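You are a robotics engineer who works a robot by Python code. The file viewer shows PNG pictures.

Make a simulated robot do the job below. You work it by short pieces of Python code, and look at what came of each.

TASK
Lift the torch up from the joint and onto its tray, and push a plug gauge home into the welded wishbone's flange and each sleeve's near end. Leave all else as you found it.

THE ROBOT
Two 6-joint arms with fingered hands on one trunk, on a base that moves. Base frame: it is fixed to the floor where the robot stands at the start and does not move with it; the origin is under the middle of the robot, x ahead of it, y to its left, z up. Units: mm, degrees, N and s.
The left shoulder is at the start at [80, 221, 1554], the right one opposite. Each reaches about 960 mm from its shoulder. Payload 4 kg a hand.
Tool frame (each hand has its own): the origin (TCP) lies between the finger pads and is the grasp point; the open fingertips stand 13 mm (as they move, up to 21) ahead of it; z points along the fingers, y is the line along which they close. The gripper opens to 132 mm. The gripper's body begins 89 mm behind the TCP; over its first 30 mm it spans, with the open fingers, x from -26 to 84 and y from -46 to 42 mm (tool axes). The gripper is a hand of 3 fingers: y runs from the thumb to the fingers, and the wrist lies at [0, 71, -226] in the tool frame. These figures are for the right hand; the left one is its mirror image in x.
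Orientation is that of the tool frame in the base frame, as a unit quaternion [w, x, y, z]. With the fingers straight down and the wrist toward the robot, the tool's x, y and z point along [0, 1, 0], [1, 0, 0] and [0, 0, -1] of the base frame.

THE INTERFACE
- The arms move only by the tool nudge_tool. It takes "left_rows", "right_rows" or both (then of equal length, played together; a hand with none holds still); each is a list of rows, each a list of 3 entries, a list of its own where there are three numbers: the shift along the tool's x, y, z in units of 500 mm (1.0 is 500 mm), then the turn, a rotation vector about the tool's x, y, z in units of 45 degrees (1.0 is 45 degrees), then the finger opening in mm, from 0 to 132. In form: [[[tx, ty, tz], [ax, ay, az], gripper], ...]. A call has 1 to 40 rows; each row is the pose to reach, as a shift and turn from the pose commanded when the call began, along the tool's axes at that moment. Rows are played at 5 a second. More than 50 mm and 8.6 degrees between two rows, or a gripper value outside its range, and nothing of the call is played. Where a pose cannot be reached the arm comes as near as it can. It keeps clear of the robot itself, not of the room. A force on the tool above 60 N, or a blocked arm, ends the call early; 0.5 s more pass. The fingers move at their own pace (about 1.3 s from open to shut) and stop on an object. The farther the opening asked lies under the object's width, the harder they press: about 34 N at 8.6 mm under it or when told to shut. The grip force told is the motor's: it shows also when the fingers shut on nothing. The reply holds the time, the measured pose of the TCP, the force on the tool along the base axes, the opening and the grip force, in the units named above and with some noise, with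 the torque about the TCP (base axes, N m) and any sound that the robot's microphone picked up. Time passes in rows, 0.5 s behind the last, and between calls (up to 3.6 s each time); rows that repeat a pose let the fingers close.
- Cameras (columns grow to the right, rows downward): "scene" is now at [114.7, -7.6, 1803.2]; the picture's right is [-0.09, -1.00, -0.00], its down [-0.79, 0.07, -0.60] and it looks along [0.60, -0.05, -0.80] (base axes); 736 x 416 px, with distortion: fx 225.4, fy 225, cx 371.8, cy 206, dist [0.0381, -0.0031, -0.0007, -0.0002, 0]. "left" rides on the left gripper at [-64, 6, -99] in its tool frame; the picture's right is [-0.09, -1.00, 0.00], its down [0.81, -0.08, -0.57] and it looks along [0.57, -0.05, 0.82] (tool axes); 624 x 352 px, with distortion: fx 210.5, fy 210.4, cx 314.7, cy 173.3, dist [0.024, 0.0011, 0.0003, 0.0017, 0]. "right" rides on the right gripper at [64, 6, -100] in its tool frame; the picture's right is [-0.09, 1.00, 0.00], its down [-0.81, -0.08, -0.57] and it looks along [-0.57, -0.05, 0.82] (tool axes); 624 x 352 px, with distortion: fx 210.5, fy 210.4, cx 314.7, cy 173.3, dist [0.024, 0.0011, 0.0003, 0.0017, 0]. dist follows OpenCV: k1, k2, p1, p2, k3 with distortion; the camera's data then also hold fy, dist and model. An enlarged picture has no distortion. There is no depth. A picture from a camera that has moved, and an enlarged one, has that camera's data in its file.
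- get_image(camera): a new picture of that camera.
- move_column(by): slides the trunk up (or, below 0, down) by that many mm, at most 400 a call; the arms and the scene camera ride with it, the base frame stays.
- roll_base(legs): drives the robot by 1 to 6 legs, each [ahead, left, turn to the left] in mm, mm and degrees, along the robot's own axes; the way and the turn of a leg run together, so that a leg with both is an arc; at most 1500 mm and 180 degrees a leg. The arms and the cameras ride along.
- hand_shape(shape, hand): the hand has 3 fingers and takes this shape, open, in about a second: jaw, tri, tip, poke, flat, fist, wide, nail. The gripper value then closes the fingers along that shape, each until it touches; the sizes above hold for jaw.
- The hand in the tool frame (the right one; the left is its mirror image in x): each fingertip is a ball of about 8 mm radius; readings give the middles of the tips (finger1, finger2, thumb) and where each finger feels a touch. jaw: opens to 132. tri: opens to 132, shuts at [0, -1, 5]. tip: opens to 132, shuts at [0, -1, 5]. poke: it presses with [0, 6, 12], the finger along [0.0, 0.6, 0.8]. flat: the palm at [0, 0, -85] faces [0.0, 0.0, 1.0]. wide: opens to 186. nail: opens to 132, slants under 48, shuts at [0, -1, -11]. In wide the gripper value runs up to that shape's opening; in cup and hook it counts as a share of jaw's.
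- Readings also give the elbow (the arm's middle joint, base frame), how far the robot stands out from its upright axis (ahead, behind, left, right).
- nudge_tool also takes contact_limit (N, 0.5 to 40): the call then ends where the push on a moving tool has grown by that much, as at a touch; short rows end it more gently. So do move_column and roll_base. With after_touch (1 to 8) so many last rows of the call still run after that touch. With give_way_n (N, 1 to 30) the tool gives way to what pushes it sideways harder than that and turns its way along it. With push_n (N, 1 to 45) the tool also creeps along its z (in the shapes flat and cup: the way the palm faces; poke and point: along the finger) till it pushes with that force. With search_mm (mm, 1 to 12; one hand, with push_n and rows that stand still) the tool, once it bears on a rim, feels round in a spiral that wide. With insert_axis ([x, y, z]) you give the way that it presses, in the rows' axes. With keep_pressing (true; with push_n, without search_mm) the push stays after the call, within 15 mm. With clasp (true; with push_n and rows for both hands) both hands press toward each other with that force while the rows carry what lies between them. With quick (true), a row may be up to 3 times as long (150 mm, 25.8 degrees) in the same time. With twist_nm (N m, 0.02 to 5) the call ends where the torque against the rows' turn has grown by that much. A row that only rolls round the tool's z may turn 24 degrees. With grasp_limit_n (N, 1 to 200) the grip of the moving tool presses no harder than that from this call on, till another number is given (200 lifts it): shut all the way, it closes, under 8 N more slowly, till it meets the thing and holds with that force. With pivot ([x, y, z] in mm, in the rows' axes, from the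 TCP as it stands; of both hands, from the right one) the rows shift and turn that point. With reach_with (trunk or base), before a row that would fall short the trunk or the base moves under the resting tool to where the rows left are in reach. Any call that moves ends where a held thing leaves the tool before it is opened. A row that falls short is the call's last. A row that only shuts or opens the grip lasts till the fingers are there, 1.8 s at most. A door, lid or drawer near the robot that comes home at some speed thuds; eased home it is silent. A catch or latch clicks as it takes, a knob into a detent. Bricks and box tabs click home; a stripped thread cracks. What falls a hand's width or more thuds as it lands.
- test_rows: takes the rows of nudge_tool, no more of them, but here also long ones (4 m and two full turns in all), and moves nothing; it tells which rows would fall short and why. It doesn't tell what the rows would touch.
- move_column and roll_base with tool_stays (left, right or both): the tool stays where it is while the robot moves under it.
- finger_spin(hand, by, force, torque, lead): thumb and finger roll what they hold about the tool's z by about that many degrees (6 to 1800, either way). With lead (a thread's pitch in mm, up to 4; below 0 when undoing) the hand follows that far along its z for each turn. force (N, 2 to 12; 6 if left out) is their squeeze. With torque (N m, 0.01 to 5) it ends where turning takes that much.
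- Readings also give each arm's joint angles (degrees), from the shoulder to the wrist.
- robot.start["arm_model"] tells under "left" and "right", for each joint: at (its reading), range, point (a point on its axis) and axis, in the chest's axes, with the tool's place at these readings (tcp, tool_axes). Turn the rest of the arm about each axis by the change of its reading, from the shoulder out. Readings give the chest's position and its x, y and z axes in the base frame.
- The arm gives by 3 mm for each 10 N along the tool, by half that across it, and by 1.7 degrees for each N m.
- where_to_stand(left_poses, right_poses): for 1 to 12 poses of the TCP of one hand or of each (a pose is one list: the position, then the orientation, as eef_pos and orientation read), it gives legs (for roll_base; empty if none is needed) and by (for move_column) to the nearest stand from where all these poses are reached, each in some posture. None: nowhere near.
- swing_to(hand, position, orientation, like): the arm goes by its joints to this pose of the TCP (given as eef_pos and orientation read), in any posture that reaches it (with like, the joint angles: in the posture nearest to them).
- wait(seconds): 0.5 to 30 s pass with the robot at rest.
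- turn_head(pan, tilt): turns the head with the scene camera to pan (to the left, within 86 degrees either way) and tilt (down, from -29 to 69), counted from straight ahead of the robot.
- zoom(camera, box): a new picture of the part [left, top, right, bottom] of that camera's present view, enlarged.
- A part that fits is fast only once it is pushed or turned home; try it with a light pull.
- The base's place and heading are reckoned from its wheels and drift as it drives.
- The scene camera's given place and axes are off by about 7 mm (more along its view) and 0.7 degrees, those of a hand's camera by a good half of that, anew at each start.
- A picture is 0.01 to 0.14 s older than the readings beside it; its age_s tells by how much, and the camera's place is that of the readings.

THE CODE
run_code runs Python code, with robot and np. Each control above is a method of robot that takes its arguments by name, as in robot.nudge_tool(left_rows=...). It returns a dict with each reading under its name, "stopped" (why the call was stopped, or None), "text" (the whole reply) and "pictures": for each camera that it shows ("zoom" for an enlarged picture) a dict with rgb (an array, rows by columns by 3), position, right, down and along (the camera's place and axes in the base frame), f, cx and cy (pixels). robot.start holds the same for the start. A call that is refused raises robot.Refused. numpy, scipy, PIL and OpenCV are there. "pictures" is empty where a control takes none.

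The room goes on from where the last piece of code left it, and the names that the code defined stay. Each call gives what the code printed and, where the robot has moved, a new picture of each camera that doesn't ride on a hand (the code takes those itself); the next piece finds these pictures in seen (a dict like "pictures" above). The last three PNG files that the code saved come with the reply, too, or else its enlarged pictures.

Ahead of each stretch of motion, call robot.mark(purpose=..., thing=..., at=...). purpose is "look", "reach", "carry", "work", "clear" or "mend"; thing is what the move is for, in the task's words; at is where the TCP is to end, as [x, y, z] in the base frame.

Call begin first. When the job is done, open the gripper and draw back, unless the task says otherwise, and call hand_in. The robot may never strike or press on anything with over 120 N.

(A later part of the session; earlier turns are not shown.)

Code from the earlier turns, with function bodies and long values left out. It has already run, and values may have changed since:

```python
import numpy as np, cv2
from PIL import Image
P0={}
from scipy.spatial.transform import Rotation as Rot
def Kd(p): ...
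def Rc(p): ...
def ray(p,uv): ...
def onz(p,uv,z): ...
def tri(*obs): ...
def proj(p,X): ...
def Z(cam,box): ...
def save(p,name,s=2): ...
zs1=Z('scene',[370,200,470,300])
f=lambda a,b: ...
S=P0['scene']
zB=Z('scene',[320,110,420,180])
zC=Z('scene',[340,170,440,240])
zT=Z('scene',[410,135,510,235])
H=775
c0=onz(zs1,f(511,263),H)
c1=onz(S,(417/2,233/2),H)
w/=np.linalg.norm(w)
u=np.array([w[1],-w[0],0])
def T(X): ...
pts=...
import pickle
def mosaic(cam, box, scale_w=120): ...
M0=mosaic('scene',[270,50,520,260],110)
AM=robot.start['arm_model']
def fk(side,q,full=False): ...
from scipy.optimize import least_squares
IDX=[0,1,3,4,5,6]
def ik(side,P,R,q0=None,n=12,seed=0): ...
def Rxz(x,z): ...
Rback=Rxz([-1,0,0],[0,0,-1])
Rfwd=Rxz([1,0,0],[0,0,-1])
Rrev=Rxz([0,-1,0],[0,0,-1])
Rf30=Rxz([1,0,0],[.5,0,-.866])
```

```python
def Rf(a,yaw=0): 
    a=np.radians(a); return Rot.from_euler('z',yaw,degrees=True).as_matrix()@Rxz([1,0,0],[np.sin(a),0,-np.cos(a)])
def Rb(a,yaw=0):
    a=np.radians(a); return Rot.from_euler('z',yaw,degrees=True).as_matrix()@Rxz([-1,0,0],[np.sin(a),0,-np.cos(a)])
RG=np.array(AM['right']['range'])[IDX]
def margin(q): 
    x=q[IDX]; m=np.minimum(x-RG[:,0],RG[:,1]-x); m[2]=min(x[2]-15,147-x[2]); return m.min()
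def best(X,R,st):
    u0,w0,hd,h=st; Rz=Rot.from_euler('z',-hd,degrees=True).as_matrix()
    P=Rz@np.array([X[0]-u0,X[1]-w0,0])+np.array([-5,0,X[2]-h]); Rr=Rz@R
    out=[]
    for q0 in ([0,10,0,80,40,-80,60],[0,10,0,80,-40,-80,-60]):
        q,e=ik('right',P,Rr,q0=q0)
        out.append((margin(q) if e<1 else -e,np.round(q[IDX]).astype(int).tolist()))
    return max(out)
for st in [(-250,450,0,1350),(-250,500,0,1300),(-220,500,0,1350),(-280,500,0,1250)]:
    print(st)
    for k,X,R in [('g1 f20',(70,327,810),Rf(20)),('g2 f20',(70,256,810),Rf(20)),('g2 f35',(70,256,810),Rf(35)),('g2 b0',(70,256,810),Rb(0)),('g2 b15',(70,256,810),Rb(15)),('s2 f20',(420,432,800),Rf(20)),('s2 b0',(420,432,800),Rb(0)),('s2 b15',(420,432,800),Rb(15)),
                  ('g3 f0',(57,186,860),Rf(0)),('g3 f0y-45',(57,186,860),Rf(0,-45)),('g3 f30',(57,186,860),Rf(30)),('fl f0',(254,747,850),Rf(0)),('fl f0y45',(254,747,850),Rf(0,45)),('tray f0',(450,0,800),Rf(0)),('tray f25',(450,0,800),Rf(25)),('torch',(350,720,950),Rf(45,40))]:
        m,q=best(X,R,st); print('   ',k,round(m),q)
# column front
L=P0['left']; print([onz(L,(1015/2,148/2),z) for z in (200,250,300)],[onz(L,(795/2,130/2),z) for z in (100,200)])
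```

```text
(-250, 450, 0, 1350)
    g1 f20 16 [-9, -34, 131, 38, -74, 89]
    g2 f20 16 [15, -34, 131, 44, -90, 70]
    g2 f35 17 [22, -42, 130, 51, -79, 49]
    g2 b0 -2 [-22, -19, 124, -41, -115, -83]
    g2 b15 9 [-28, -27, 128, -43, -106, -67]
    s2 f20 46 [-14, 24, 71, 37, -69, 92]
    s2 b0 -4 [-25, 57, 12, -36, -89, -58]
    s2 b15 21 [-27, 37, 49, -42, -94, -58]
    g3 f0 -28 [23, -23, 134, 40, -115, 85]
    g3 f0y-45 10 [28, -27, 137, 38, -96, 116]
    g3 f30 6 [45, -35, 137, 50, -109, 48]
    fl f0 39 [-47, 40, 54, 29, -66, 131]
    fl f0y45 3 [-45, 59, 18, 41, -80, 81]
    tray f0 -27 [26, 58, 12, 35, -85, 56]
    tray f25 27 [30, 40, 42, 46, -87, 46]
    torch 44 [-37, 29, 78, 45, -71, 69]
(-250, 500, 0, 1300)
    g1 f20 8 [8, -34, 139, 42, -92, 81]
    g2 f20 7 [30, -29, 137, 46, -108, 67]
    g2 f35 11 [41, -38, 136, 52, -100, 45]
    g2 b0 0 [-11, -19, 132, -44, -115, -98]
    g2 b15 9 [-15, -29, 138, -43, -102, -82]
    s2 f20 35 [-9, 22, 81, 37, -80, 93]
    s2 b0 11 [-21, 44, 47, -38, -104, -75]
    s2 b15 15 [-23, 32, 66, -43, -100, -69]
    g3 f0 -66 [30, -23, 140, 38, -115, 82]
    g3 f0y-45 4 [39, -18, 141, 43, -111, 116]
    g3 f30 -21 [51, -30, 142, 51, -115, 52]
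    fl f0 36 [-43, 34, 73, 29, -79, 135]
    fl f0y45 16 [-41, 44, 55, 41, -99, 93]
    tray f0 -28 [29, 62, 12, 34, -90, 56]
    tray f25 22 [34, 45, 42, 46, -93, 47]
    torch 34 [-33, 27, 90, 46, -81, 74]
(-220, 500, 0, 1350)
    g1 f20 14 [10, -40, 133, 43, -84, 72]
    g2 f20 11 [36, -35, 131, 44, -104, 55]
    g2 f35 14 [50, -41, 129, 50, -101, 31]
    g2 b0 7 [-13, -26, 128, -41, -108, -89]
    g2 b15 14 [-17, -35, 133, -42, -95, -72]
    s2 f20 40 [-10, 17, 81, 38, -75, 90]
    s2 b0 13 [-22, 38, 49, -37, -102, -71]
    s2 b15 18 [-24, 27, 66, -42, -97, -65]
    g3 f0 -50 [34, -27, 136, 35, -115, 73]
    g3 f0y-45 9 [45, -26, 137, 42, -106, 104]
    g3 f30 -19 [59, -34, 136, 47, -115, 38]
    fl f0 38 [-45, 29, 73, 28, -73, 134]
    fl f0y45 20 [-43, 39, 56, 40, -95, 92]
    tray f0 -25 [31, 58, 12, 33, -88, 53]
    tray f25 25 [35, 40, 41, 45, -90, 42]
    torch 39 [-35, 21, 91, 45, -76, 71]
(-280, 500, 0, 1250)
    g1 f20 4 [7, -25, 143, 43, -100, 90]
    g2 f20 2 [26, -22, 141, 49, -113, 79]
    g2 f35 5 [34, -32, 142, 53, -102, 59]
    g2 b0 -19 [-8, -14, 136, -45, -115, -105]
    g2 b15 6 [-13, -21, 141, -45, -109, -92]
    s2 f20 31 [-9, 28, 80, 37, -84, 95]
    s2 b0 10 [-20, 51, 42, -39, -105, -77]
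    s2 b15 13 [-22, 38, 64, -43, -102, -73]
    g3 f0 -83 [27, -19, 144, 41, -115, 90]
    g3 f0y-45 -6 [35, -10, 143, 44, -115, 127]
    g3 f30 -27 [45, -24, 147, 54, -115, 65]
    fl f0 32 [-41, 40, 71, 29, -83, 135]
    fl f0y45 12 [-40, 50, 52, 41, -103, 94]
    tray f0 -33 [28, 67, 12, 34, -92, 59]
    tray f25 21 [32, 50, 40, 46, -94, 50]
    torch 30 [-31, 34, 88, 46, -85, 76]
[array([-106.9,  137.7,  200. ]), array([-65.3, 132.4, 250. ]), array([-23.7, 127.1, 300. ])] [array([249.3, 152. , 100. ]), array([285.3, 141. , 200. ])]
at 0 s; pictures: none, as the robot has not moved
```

```python
ST=dict(robot.start)
def upd(r):
    for k,v in r.items():
        if k not in('pictures','text'): ST[k]=v
    return r
def q2R(q): return Rot.from_quat([q[1],q[2],q[3],q[0]]).as_matrix()
def R2q(R): q=Rot.from_matrix(R).as_quat(); return [float(q[3]),float(q[0]),float(q[1]),float(q[2])]
def pose(side='right'): return np.array(ST[side+'_eef_pos'],float),q2R(ST[side+'_orientation'])
def chest(): return np.array(ST['chest position'],float),np.array(ST['chest axes'],float).T
def fkw(side,q):
    c,C=chest();P,R,pts=fk(side,q,True); return c+C@P,C@R,[c+C@p for p in pts]
def ikw(side,P,R,q0=None):
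    c,C=chest(); return ik(side,C.T@(P-c),C.T@R,q0=q0 if q0 is not None else ST[side+'_joint angles'])
def torows(poses,grips,base):
    P0_,R0=base; out=[]
    if np.isscalar(grips): grips=[grips]*len(poses)
    for (P,R),g in zip(poses,grips):
        out.append([(R0.T@(P-P0_)/500).tolist(),(np.degrees(Rot.from_matrix(R0.T@R).as_rotvec())/45).tolist(),float(g)])
    return out
def steps(poses,base):
    ps=[base]+list(poses)
    return max(np.linalg.norm(b[0]-a[0]) for a,b in zip(ps,ps[1:])),max(np.degrees(Rot.from_matrix(a[1].T@b[1]).magnitude()) for a,b in zip(ps,ps[1:]))
def ease(n,r=.22):
    t=np.linspace(0,1,401); v=np.minimum(1,np.minimum(t,1-t)/r+.12); s_=np.r_[0,np.cumsum((v[1:]+v[:-1])/2)]; s_/=s_[-1]
    return np.interp(np.arange(1,n+1)/n,t,s_)
def jpath(side,q1,n):
    q0=np.array(ST[side+'_joint angles']); Pm,Rm=pose(side); Pf,Rf_,_=fkw(side,q0)
    return [(lambda o:(o[0]+(Pm-Pf),o[1]@Rf_.T@Rm))(fkw(side,q0+(np.array(q1)-q0)*s_)) for s_ in ease(n)]
def show(r,side='right'):
    print('t',r['t'],'stopped',r['stopped']); 
    for k in ['eef_pos','orientation','force','ft_torque','width','grip_force','joint angles']:
        if side+'_'+k in r: print('  ',k,r[side+'_'+k])
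    ex=[k for k in r if k not in robot.start]
    for k in ex: print('  ',k,r[k])
qL=[50,-5,0,108,0,-75,0]
print(fkw('left',qL))
qR,e=ikw('right',np.array([420,-340,1170.]),Rf(40),q0=[0,10,0,80,40,-80,60]); print(qR,e,fkw('right',qR)[2])
n=18
pl=jpath('left',qL,n); pr=jpath('right',qR,n)
print(steps(pl,pose('left')),steps(pr,pose('right')))
print(np.array([np.r_[a[0],b[0]] for a,b in zip(pl,pr)]))
print(robot.test_rows(left_rows=torows(pl,132,pose('left')),right_rows=torows(pr,80,pose('right')))['text'])
```

```text
(array([ 420.8,  625.4, 1068.2]), array([[-0.8,  0.2,  0.6],
       [ 0.6,  0.3,  0.7],
       [-0. ,  0.9, -0.4]]), [array([  80.3,  219.8, 1658.9]), array([  80.3,  219.8, 1555.3]), array([  74. ,  212.3, 1443.1]), array([  83.6,  223.7, 1178.4]), array([ 157.7,  311.9, 1165.9]), array([ 303.3,  485.5, 1218.3]), array([ 324.5,  510.7, 1156.4])])
[  44.1  -10.6    0.   135.2   61.9 -114.3   63.7] 3.6911482978287507e-13 [array([  80.3, -221.9, 1658.9]), array([  80.3, -221.9, 1555.3]), array([  65.4, -207.4, 1444.7]), array([  57.4, -199.7, 1179.7]), array([ 137.6, -277.4, 1210.7]), array([ 275. , -410.7, 1342.8]), array([ 309.5, -365.7, 1301.7])]
(np.float64(43.92139648804375), np.float64(5.802280941714154)) (np.float64(29.253679188889564), np.float64(7.756687934219961))
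[[ 582.2  121.8  927.   496.2 -263.8  863. ]
 [ 589.3  139.4  923.8  499.8 -268.5  867.7]
 [ 598.5  166.7  920.1  504.6 -275.8  875.8]
 [ 607.7  203.1  917.1  509.3 -285.5  888. ]
 [ 613.9  241.6  916.2  512.4 -295.6  902.6]
 [ 616.4  280.9  917.7  513.7 -305.7  919.1]
 [ 615.2  320.4  921.4  513.1 -315.3  937.4]
 [ 610.1  359.9  927.4  510.5 -324.3  957.2]
 [ 601.2  398.8  935.7  506.  -332.4  978.6]
 [ 588.4  436.6  946.3  499.7 -339.3 1001.2]
 [ 571.9  472.9  959.   491.5 -344.7 1025. ]
 [ 551.7  507.3  974.   481.7 -348.4 1049.7]
 [ 528.1  539.3  991.   470.4 -350.2 1075.3]
 [ 501.4  568.5 1010.1  457.6 -349.9 1101.4]
 [ 472.8  593.8 1030.4  444.1 -347.4 1127.3]
 [ 449.1  611.1 1047.4  432.9 -343.9 1147.4]
 [ 432.6  621.4 1059.3  425.3 -340.8 1160.8]
 [ 424.3  626.1 1065.3  421.4 -339.1 1167.4]]
every row is in reach
left fingertips at the last pose, as now bent (base frame): [[453.0, 644.0, 1133.0], [434.0, 660.0, 1133.0], [407.0, 608.0, 995.0]]
right fingertips at the last pose, as now bent (base frame): [[433.0, -413.0, 1172.0], [415.0, -413.0, 1156.0], [423.0, -264.0, 1165.0]]
at 0 s; pictures: scene
```

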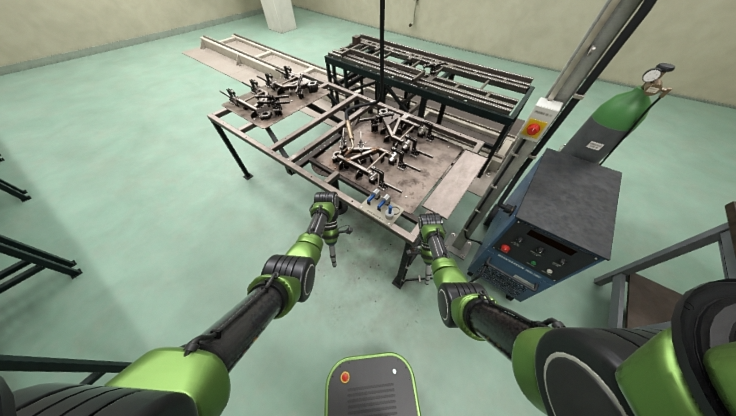

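```python
qL=[55,-15,0,130,0,-72,0]
print(fkw('left',qL)[0])
qR,e=ikw('right',np.array([490,-330,1190.]),Rf(60),q0=[0,10,0,80,40,-80,60]); print(qR,e)
n=20
pl=jpath('left',qL,n); pr=jpath('right',qR,n)
print(steps(pl,pose('left')),steps(pr,pose('right')))
lr=torows(pl,132,pose('left')); rr=torows(pr,np.linspace(132,80,n),pose('right'))
t=robot.test_rows(left_rows=lr,right_rows=rr)['text']; print(t)
assert 'every row is in reach' in t
robot.mark(purpose='reach',thing='torch',at=[490,-330,1190])
r=upd(robot.nudge_tool(left_rows=lr,right_rows=rr)); print(r['text'])
```

```text
[ 356.2  613.7 1195.6]
[ 39.8 -12.3   0.  129.4  67.2 -95.   47.6] 3.2029681070920734e-12
(np.float64(48.19729044201315), np.float64(6.150263458997745)) (np.float64(29.442542098651437), np.float64(7.0228849808716225))
every row is in reach
left fingertips at the last pose, as now bent (base frame): [[376.0, 620.0, 1266.0], [356.0, 634.0, 1266.0], [355.0, 611.0, 1119.0]]
right fingertips at the last pose, as now bent (base frame): [[501.0, -403.0, 1196.0], [489.0, -403.0, 1175.0], [494.0, -254.0, 1186.0]]
t: 5.3
left_eef_pos: [358.8, 616.5, 1194.5]
left_orientation: [0.199, 0.223, 0.716, 0.631]
left_force: [-0.4, 0.1, 0.3]
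left_ft_torque: [-0.03, 0.03, 0.01]
left_width: 132.0
left_grip_force: 0.0
left_shape: jaw
left_fingertips: [[-11.9, 74.2, 5.6], [11.7, 73.5, 4.7], [-0.7, -74.6, 3.8]]
left_joint angles: [54.9, -14.6, 0.0, 129.6, 0.0, -72.2, 0.3]
left_elbow: [46.3, 173.4, 1180.9]
right_eef_pos: [491.7, -330.6, 1189.0]
right_orientation: [0.001, 0.866, 0.002, 0.5]
right_force: [-0.4, 0.4, 0.8]
right_ft_torque: [0.0, 0.0, -0.03]
right_width: 79.4
right_grip_force: 0.1
right_shape: jaw
right_fingertips: [[12.0, 48.3, 5.1], [-12.6, 47.8, 5.6], [-0.1, -49.2, 3.9]]
right_joint angles: [40.1, -12.0, 0.0, 129.3, 67.5, -95.5, 47.6]
right_elbow: [50.0, -196.4, 1179.4]
left joints allow a turn about the tool's z of: [170.0, -170.0]
right joints allow a turn about the tool's z of: [80.0, -220.0]
trunk travel left (down, up): [-807.0, 33.0]
robot x, y, heading: [1.8, 1.1, 0.0]
stands out: [515.0, 290.0, 647.0, 468.0]
chest position: [2.3, -0.1, 1554.4]
chest axes: [[1.0, 0.0, -0.001], [0.0, 1.0, -0.0001], [0.001, 0.0001, 1.0]]
head pan, tilt: [-5.0, 52.6]
at 5 s; pictures: scene
```

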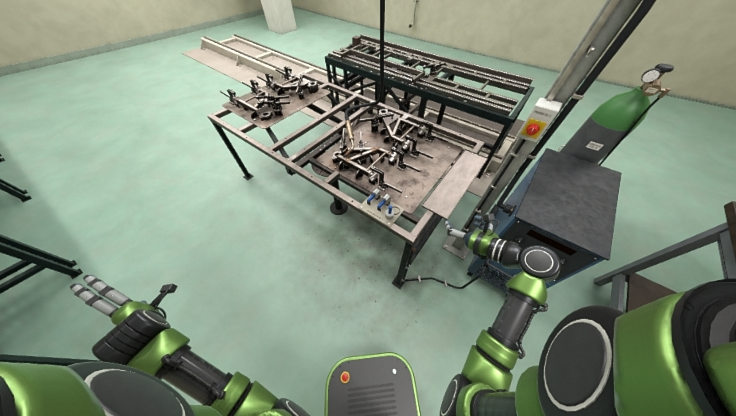

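```python
R1=robot.get_image(camera='right')['pictures']['right']; save(R1,'a.png',2); print({k:v for k,v in R1.items() if k!='rgb'})
M0b=mosaic('scene',[270,50,520,300],110)
```

```text
{'position': array([ 436.6, -335.4, 1295.1]), 'right': array([-0. , -1. , -0.1]), 'down': array([-0.9,  0.1, -0.4]), 'along': array([ 0.4,  0.1, -0.9]), 'f': 210.5, 'cx': 314.7, 'cy': 173.3, 'fy': 210.4, 'dist': array([0., 0., 0., 0., 0.]), 'model': 'radial', 'age_s': 0.033}
at 5 s; pictures: a.png
```

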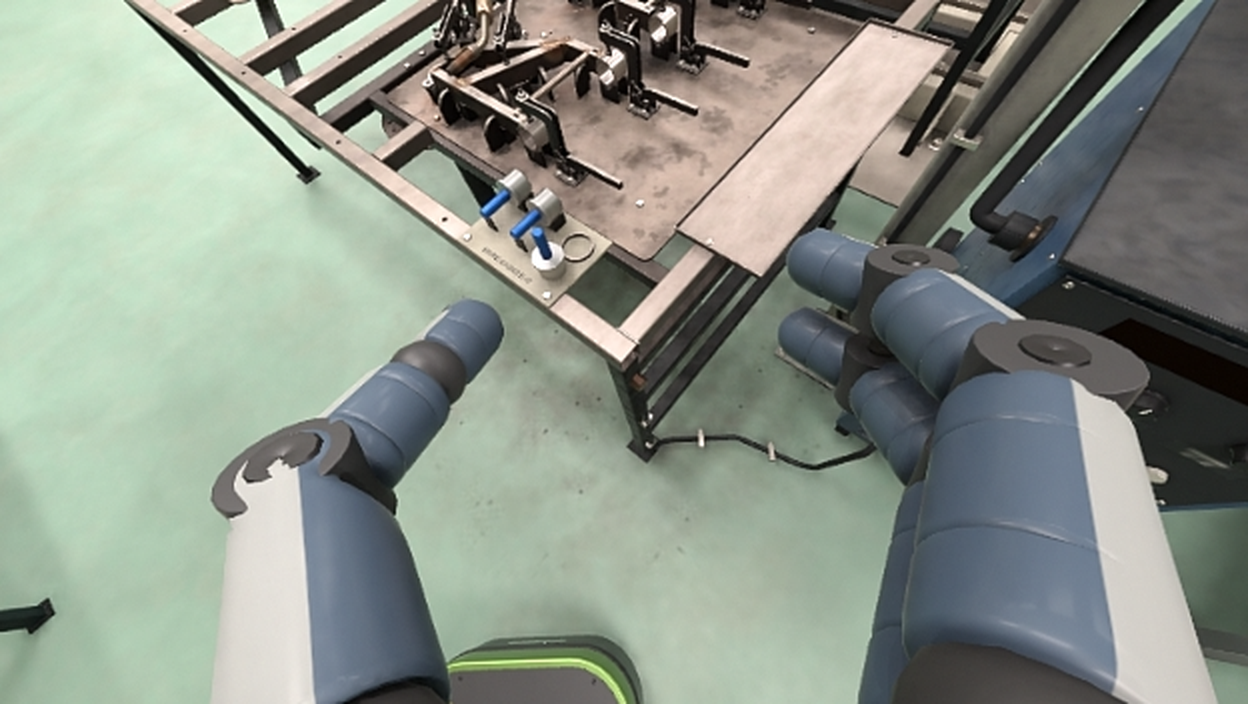

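```python
MR1=mosaic('right',[180,0,490,200],130)
Image.fromarray(MR1['rgb']).save('a.png'); Image.fromarray(M0b['rgb']).save('b.png')
print(MR1['rgb'].shape,M0b['rgb'].shape)
```

```text
(938, 1463, 3) (1645, 1647, 3)
at 5 s; pictures: a.png, b.png
```

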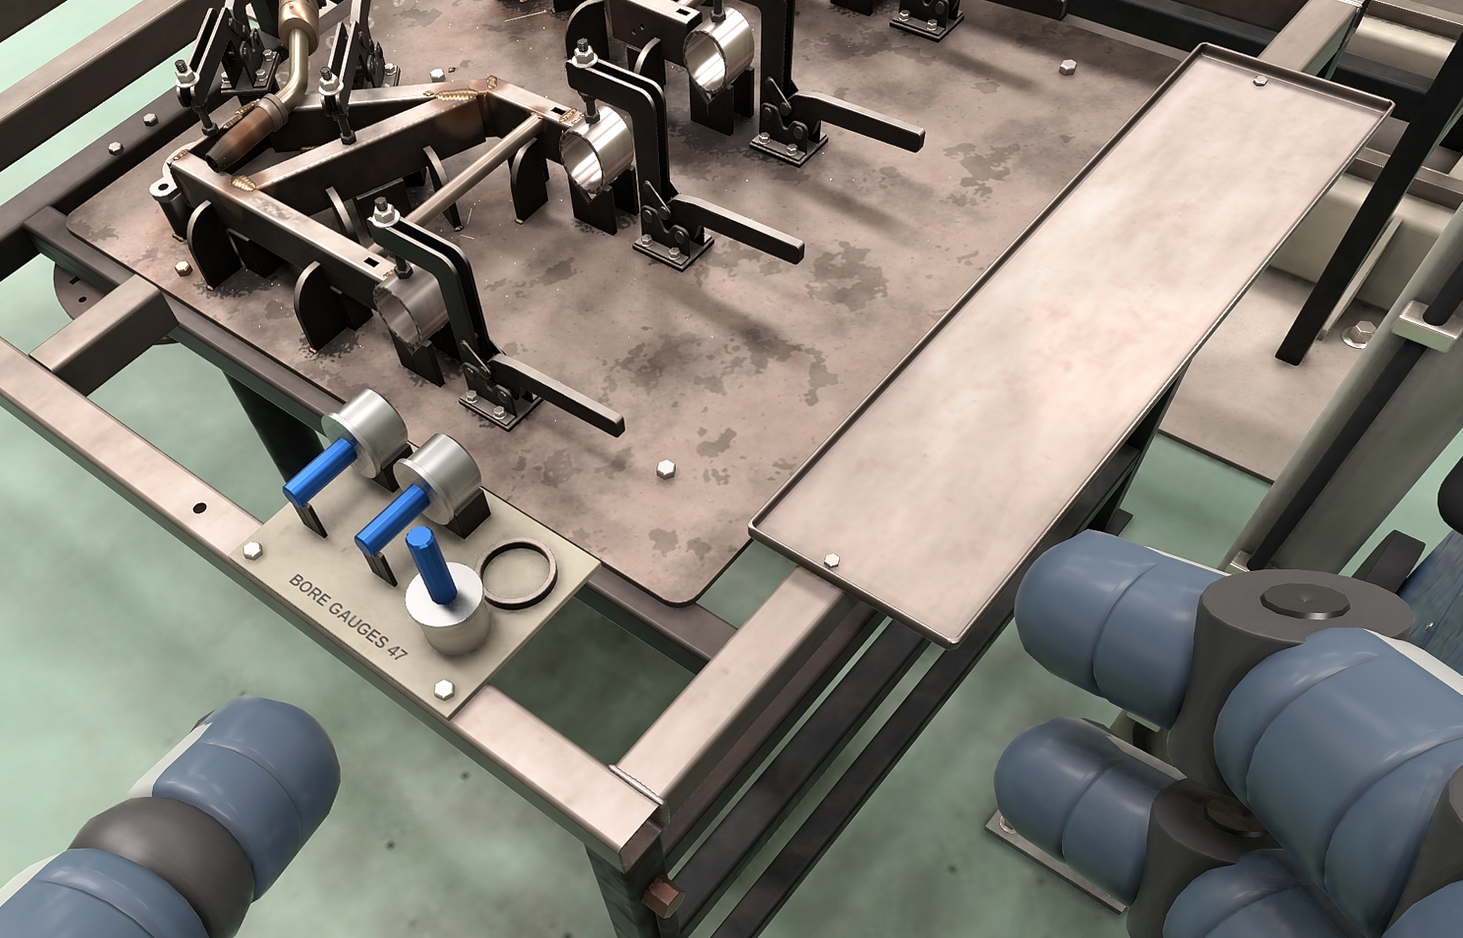

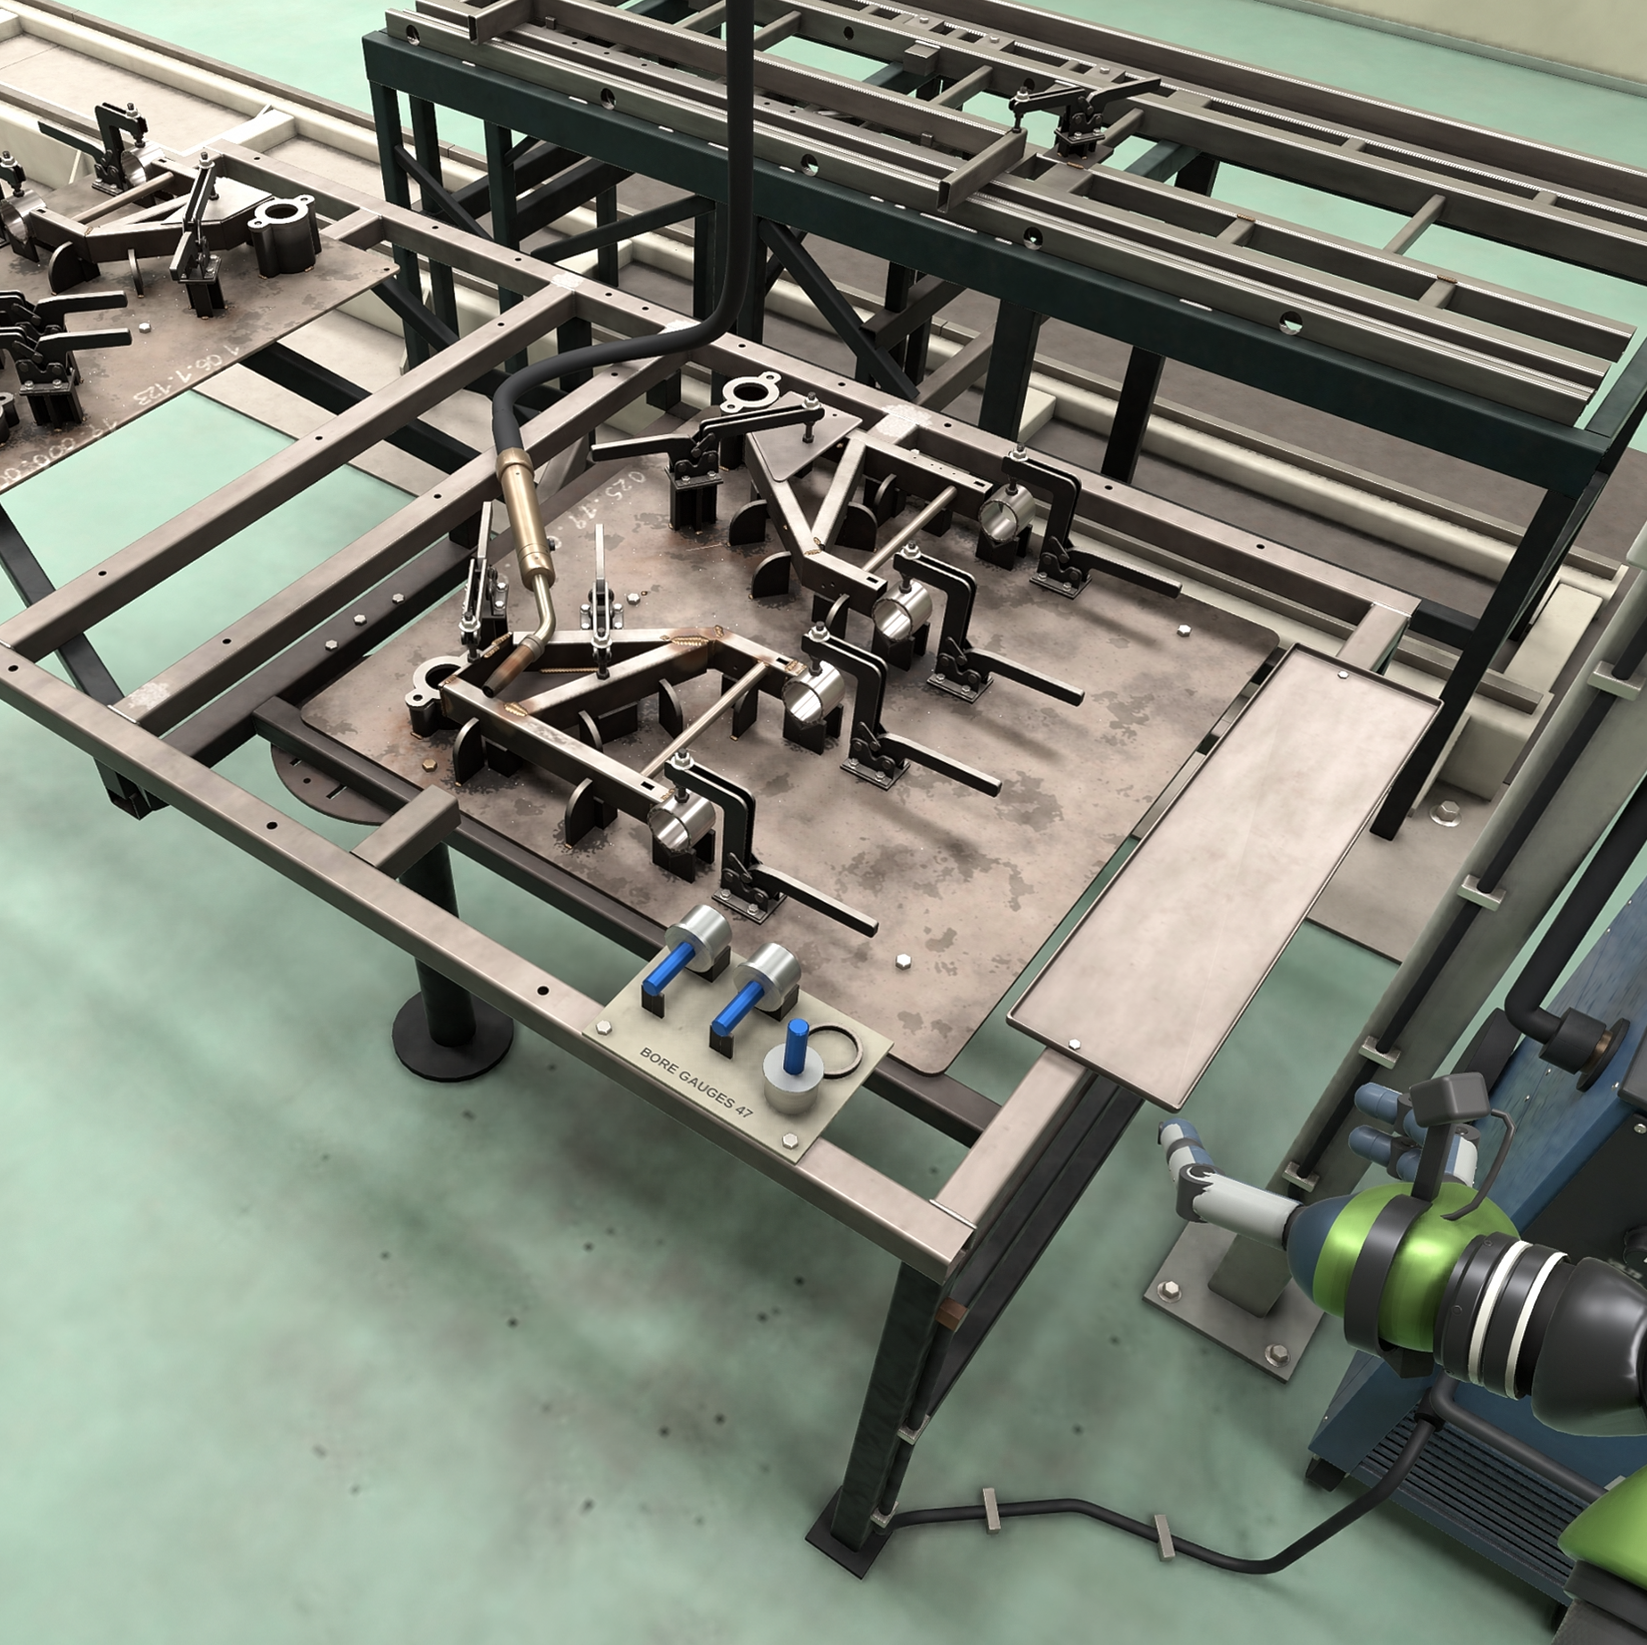

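```python
C1={'rackL':((604,1027),(252,549)),'rackR':((790,1140),(444,689)),'hole1':((543,990),(199,508)),'boltN':((903,961),(666,468)),'boltF':((1184,630),(1068,66)),
'trayboltN':((1075,1044),(832,560)),'trayboltF':((1342,675),(1261,80)),'brass':((429,765),(182,267)),'g3top':((798,1027),(420,537)),'ear':((418,697),(160,187)),
'nozzle':((488,691),(213,163)),'clamp1':((683,752),(381,201)),'clamp2':((820,624),(584,43)),'clampA':((468,617),(181,64)),'clampB':((602,634),(325,72)),'neckroot':((538,575),(298,27)),'slot1':((649,786),(373,262)),'slot2':((779,660),(557,111))}
for k,(a,b) in C1.items():
    X,e=tri((M0b,a),(MR1,b)); print(k,X,T(X),e)
```

```text
rackL [944.6 -16.4 712.9] [ 58.7 385.6 712.9] [4.1, 4.1]
rackR [ 810.5 -168.   709.7] [ 59.4 183.2 709.7] [3.3, 3.3]
hole1 [999.7  37.6 703.1] [ 63.9 462.6 703.1] [3.7, 3.7]
boltN [1078.6 -328.4  615.5] [366.3 241.7 615.5] [5.9, 5.9]
boltF [1519.1 -749.6  657.1] [975.4 220.1 657.1] [9.7, 9.7]
trayboltN [ 902.5 -445.3  694.8] [312.5  37.2 694.8] [4.9, 4.9]
trayboltF [1300.4 -825.7  761.1] [862.7  17.8 761.1] [8.6, 8.6]
brass [1406.   157.3  620. ] [287.8 822.2 620. ] [5.4, 5.4]
g3top [ 858.5 -175.8  808.1] [100.4 209.3 808.1] [4.2, 4.2]
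ear [1463.4  164.3  669.2] [326.1 865.6 669.2] [4.1, 4.1]
nozzle [1414.7   80.9  714.3] [345.1 770.9 714.3] [5.3, 5.3]
clamp1 [1227.3 -115.8  781.3] [335.9 499.4 781.3] [5.6, 5.6]
clamp2 [1413.9 -281.4  780.4] [585.5 499.8 780.4] [6.4, 6.4]
clampA [1477.2   95.8  767. ] [381.9 823.6 767. ] [6.6, 6.6]
clampB [1427.5  -47.7  773.1] [440.2 683.4 773.1] [6.4, 6.4]
neckroot [1610.5   17.7  720.3] [533.4 853.9 720.3] [7.8, 7.8]
slot1 [1259.   -83.3  707.8] [338.  544.8 707.8] [5.5, 5.5]
slot2 [1451.2 -246.2  705. ] [589.9 550.9 705. ] [6.9, 6.9]
at 5 s; pictures: none, as the robot has not moved
```

```python
tgt=c0+u*(-225)+w*470; th=np.arctan2(u[1],u[0]); print(tgt,np.degrees(th))
d=tgt[:2]-np.array(ST['robot x, y, heading'][:2])
V=np.array([[np.sin(th)/th,-(1-np.cos(th))/th],[(1-np.cos(th))/th,np.sin(th)/th]])
al=np.linalg.solve(V,d); print(al)
Rz=Rot.from_euler('z',th).as_matrix()
robot.mark(purpose='reach',thing='torch',at=(np.r_[tgt[:2],0]+Rz@pose()[0]).tolist())
r=upd(robot.roll_base(legs=[[float(al[0]),float(al[1]),float(np.degrees(th))]])); print(r['text'])
```

```text
[788.8 235.3 775. ] -41.68246186283096
[666.8 510.1]
t: 10.3
left_eef_pos: [1451.6, 445.1, 1194.1]
left_orientation: [0.414, 0.468, 0.586, 0.515]
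left_force: [0.3, 0.3, -0.5]
left_ft_torque: [0.0, -0.02, 0.0]
left_width: 132.0
left_grip_force: 0.0
left_shape: jaw
left_fingertips: [[-11.9, 74.2, 5.6], [11.7, 73.5, 4.7], [-0.7, -74.6, 3.8]]
left_joint angles: [55.0, -14.6, 0.0, 129.6, 0.1, -72.2, 0.3]
left_elbow: [920.3, 332.3, 1184.5]
right_eef_pos: [908.2, -340.7, 1188.9]
right_orientation: [0.181, 0.808, -0.313, 0.466]
right_force: [-0.5, -0.2, -0.3]
right_ft_torque: [0.02, 0.02, 0.01]
right_width: 79.4
right_grip_force: 0.1
right_shape: jaw
right_fingertips: [[12.0, 48.3, 5.1], [-12.6, 47.8, 5.6], [-0.1, -49.2, 3.9]]
right_joint angles: [40.1, -12.0, 0.0, 129.4, 67.5, -95.5, 47.6]
right_elbow: [676.3, 55.2, 1178.4]
trunk travel left (down, up): [-807.0, 33.0]
robot x, y, heading: [771.7, 235.1, -42.8]
stands out: [515.0, 290.0, 647.0, 468.0]
chest position: [771.1, 233.1, 1553.7]
chest axes: [[0.7366, -0.6763, -0.0014], [0.6763, 0.7366, -0.0004], [0.0013, -0.0006, 1.0]]
head pan, tilt: [-5.0, 52.6]
at 10 s; pictures: scene
```

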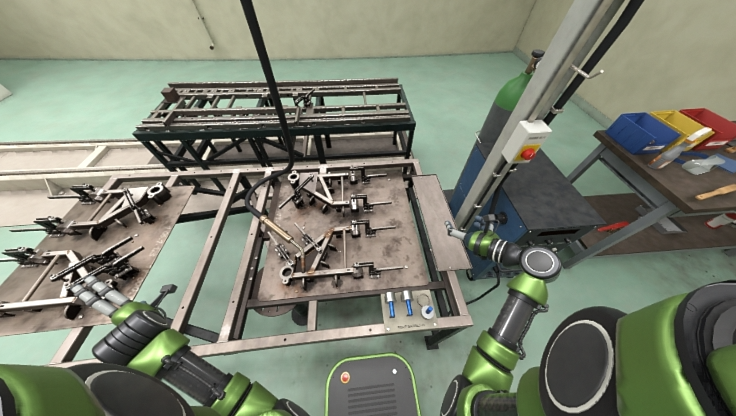

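```python
M1=mosaic('scene',[225,130,490,350],110)
Image.fromarray(M1['rgb']).save('b.png'); print(M1['rgb'].shape)
R2=robot.get_image(camera='right')['pictures']['right']; save(R2,'a.png',2)
L2=robot.get_image(camera='left')['pictures']['left']
```

```text
(1447, 1744, 3)
at 10 s; pictures: b.png, a.png
```

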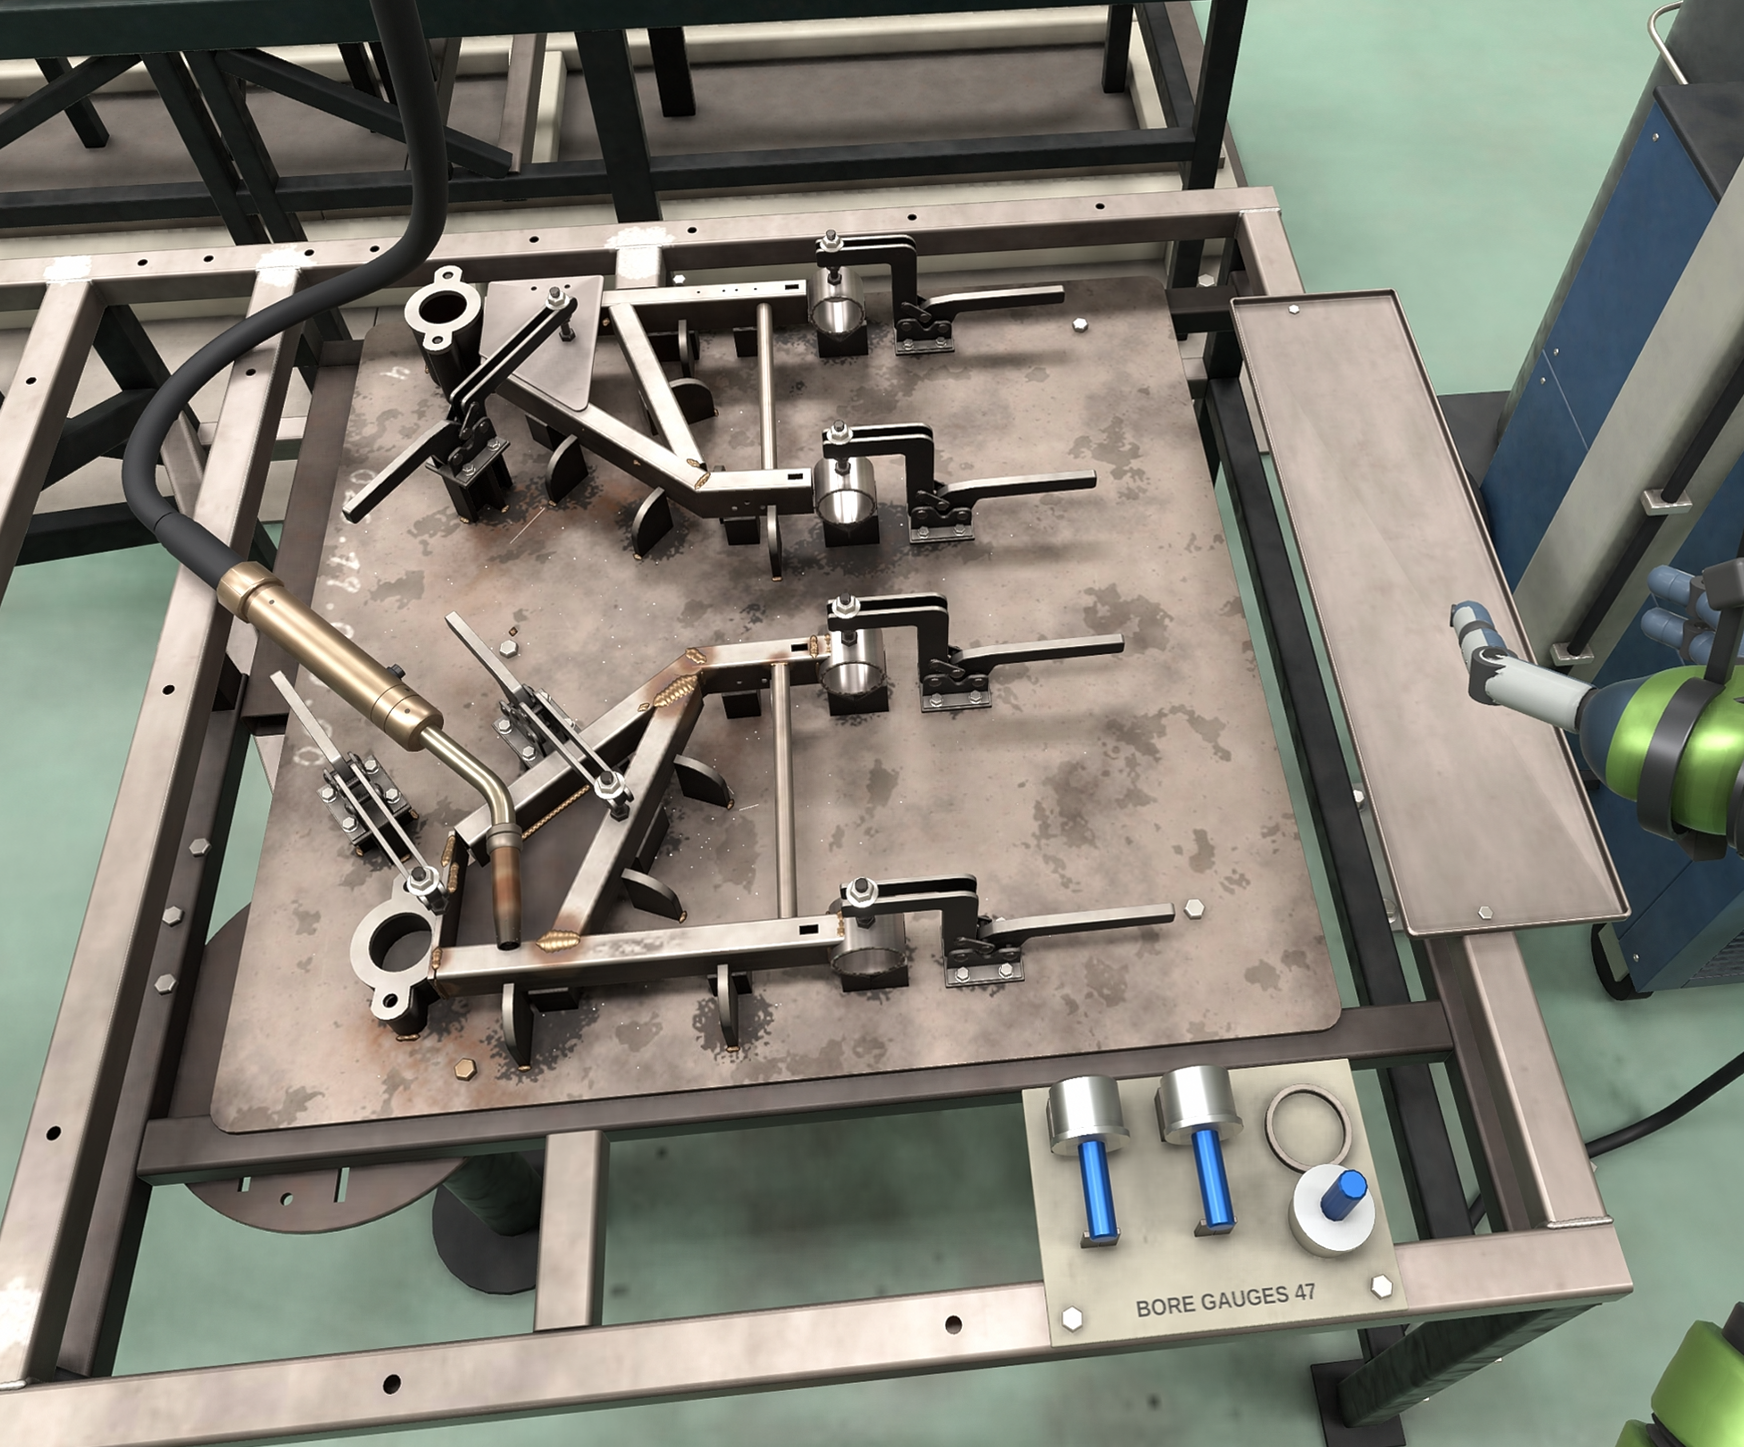

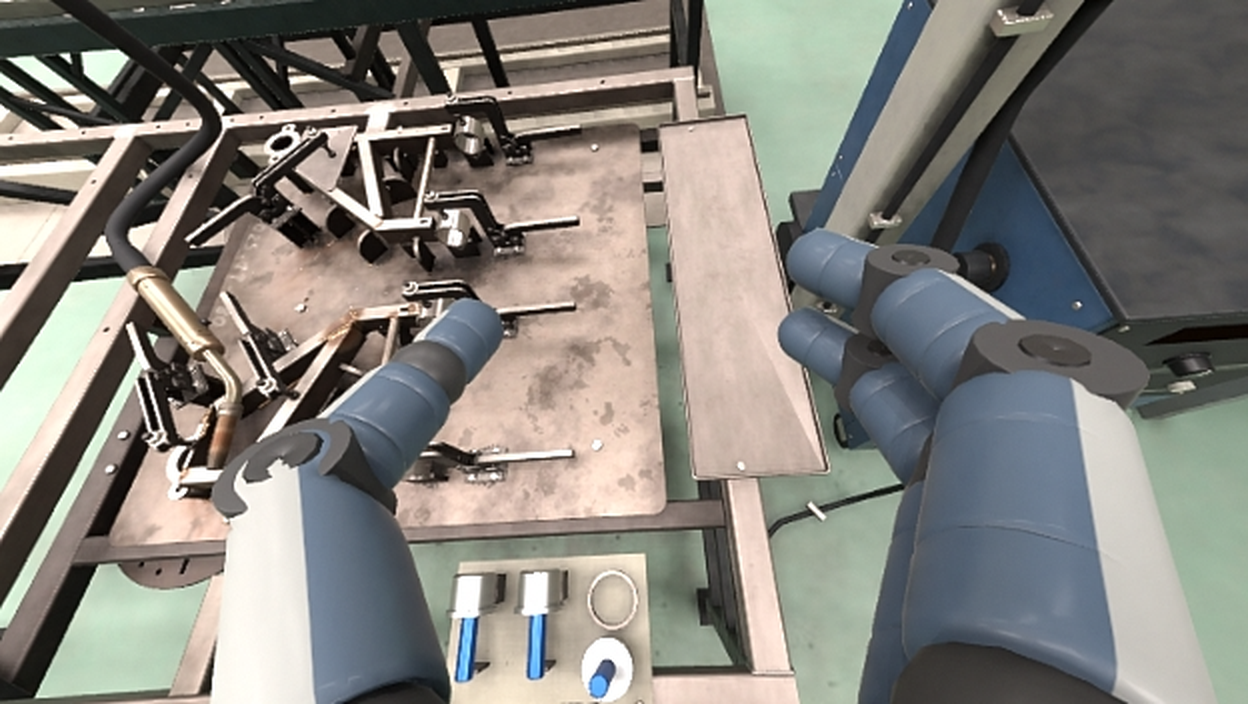

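```python
MR2=mosaic('right',[40,30,430,352],120)
Image.fromarray(MR2['rgb']).save('a.png'); print(MR2['rgb'].shape)
```

```text
(1637, 1954, 3)
at 10 s; pictures: a.png
```

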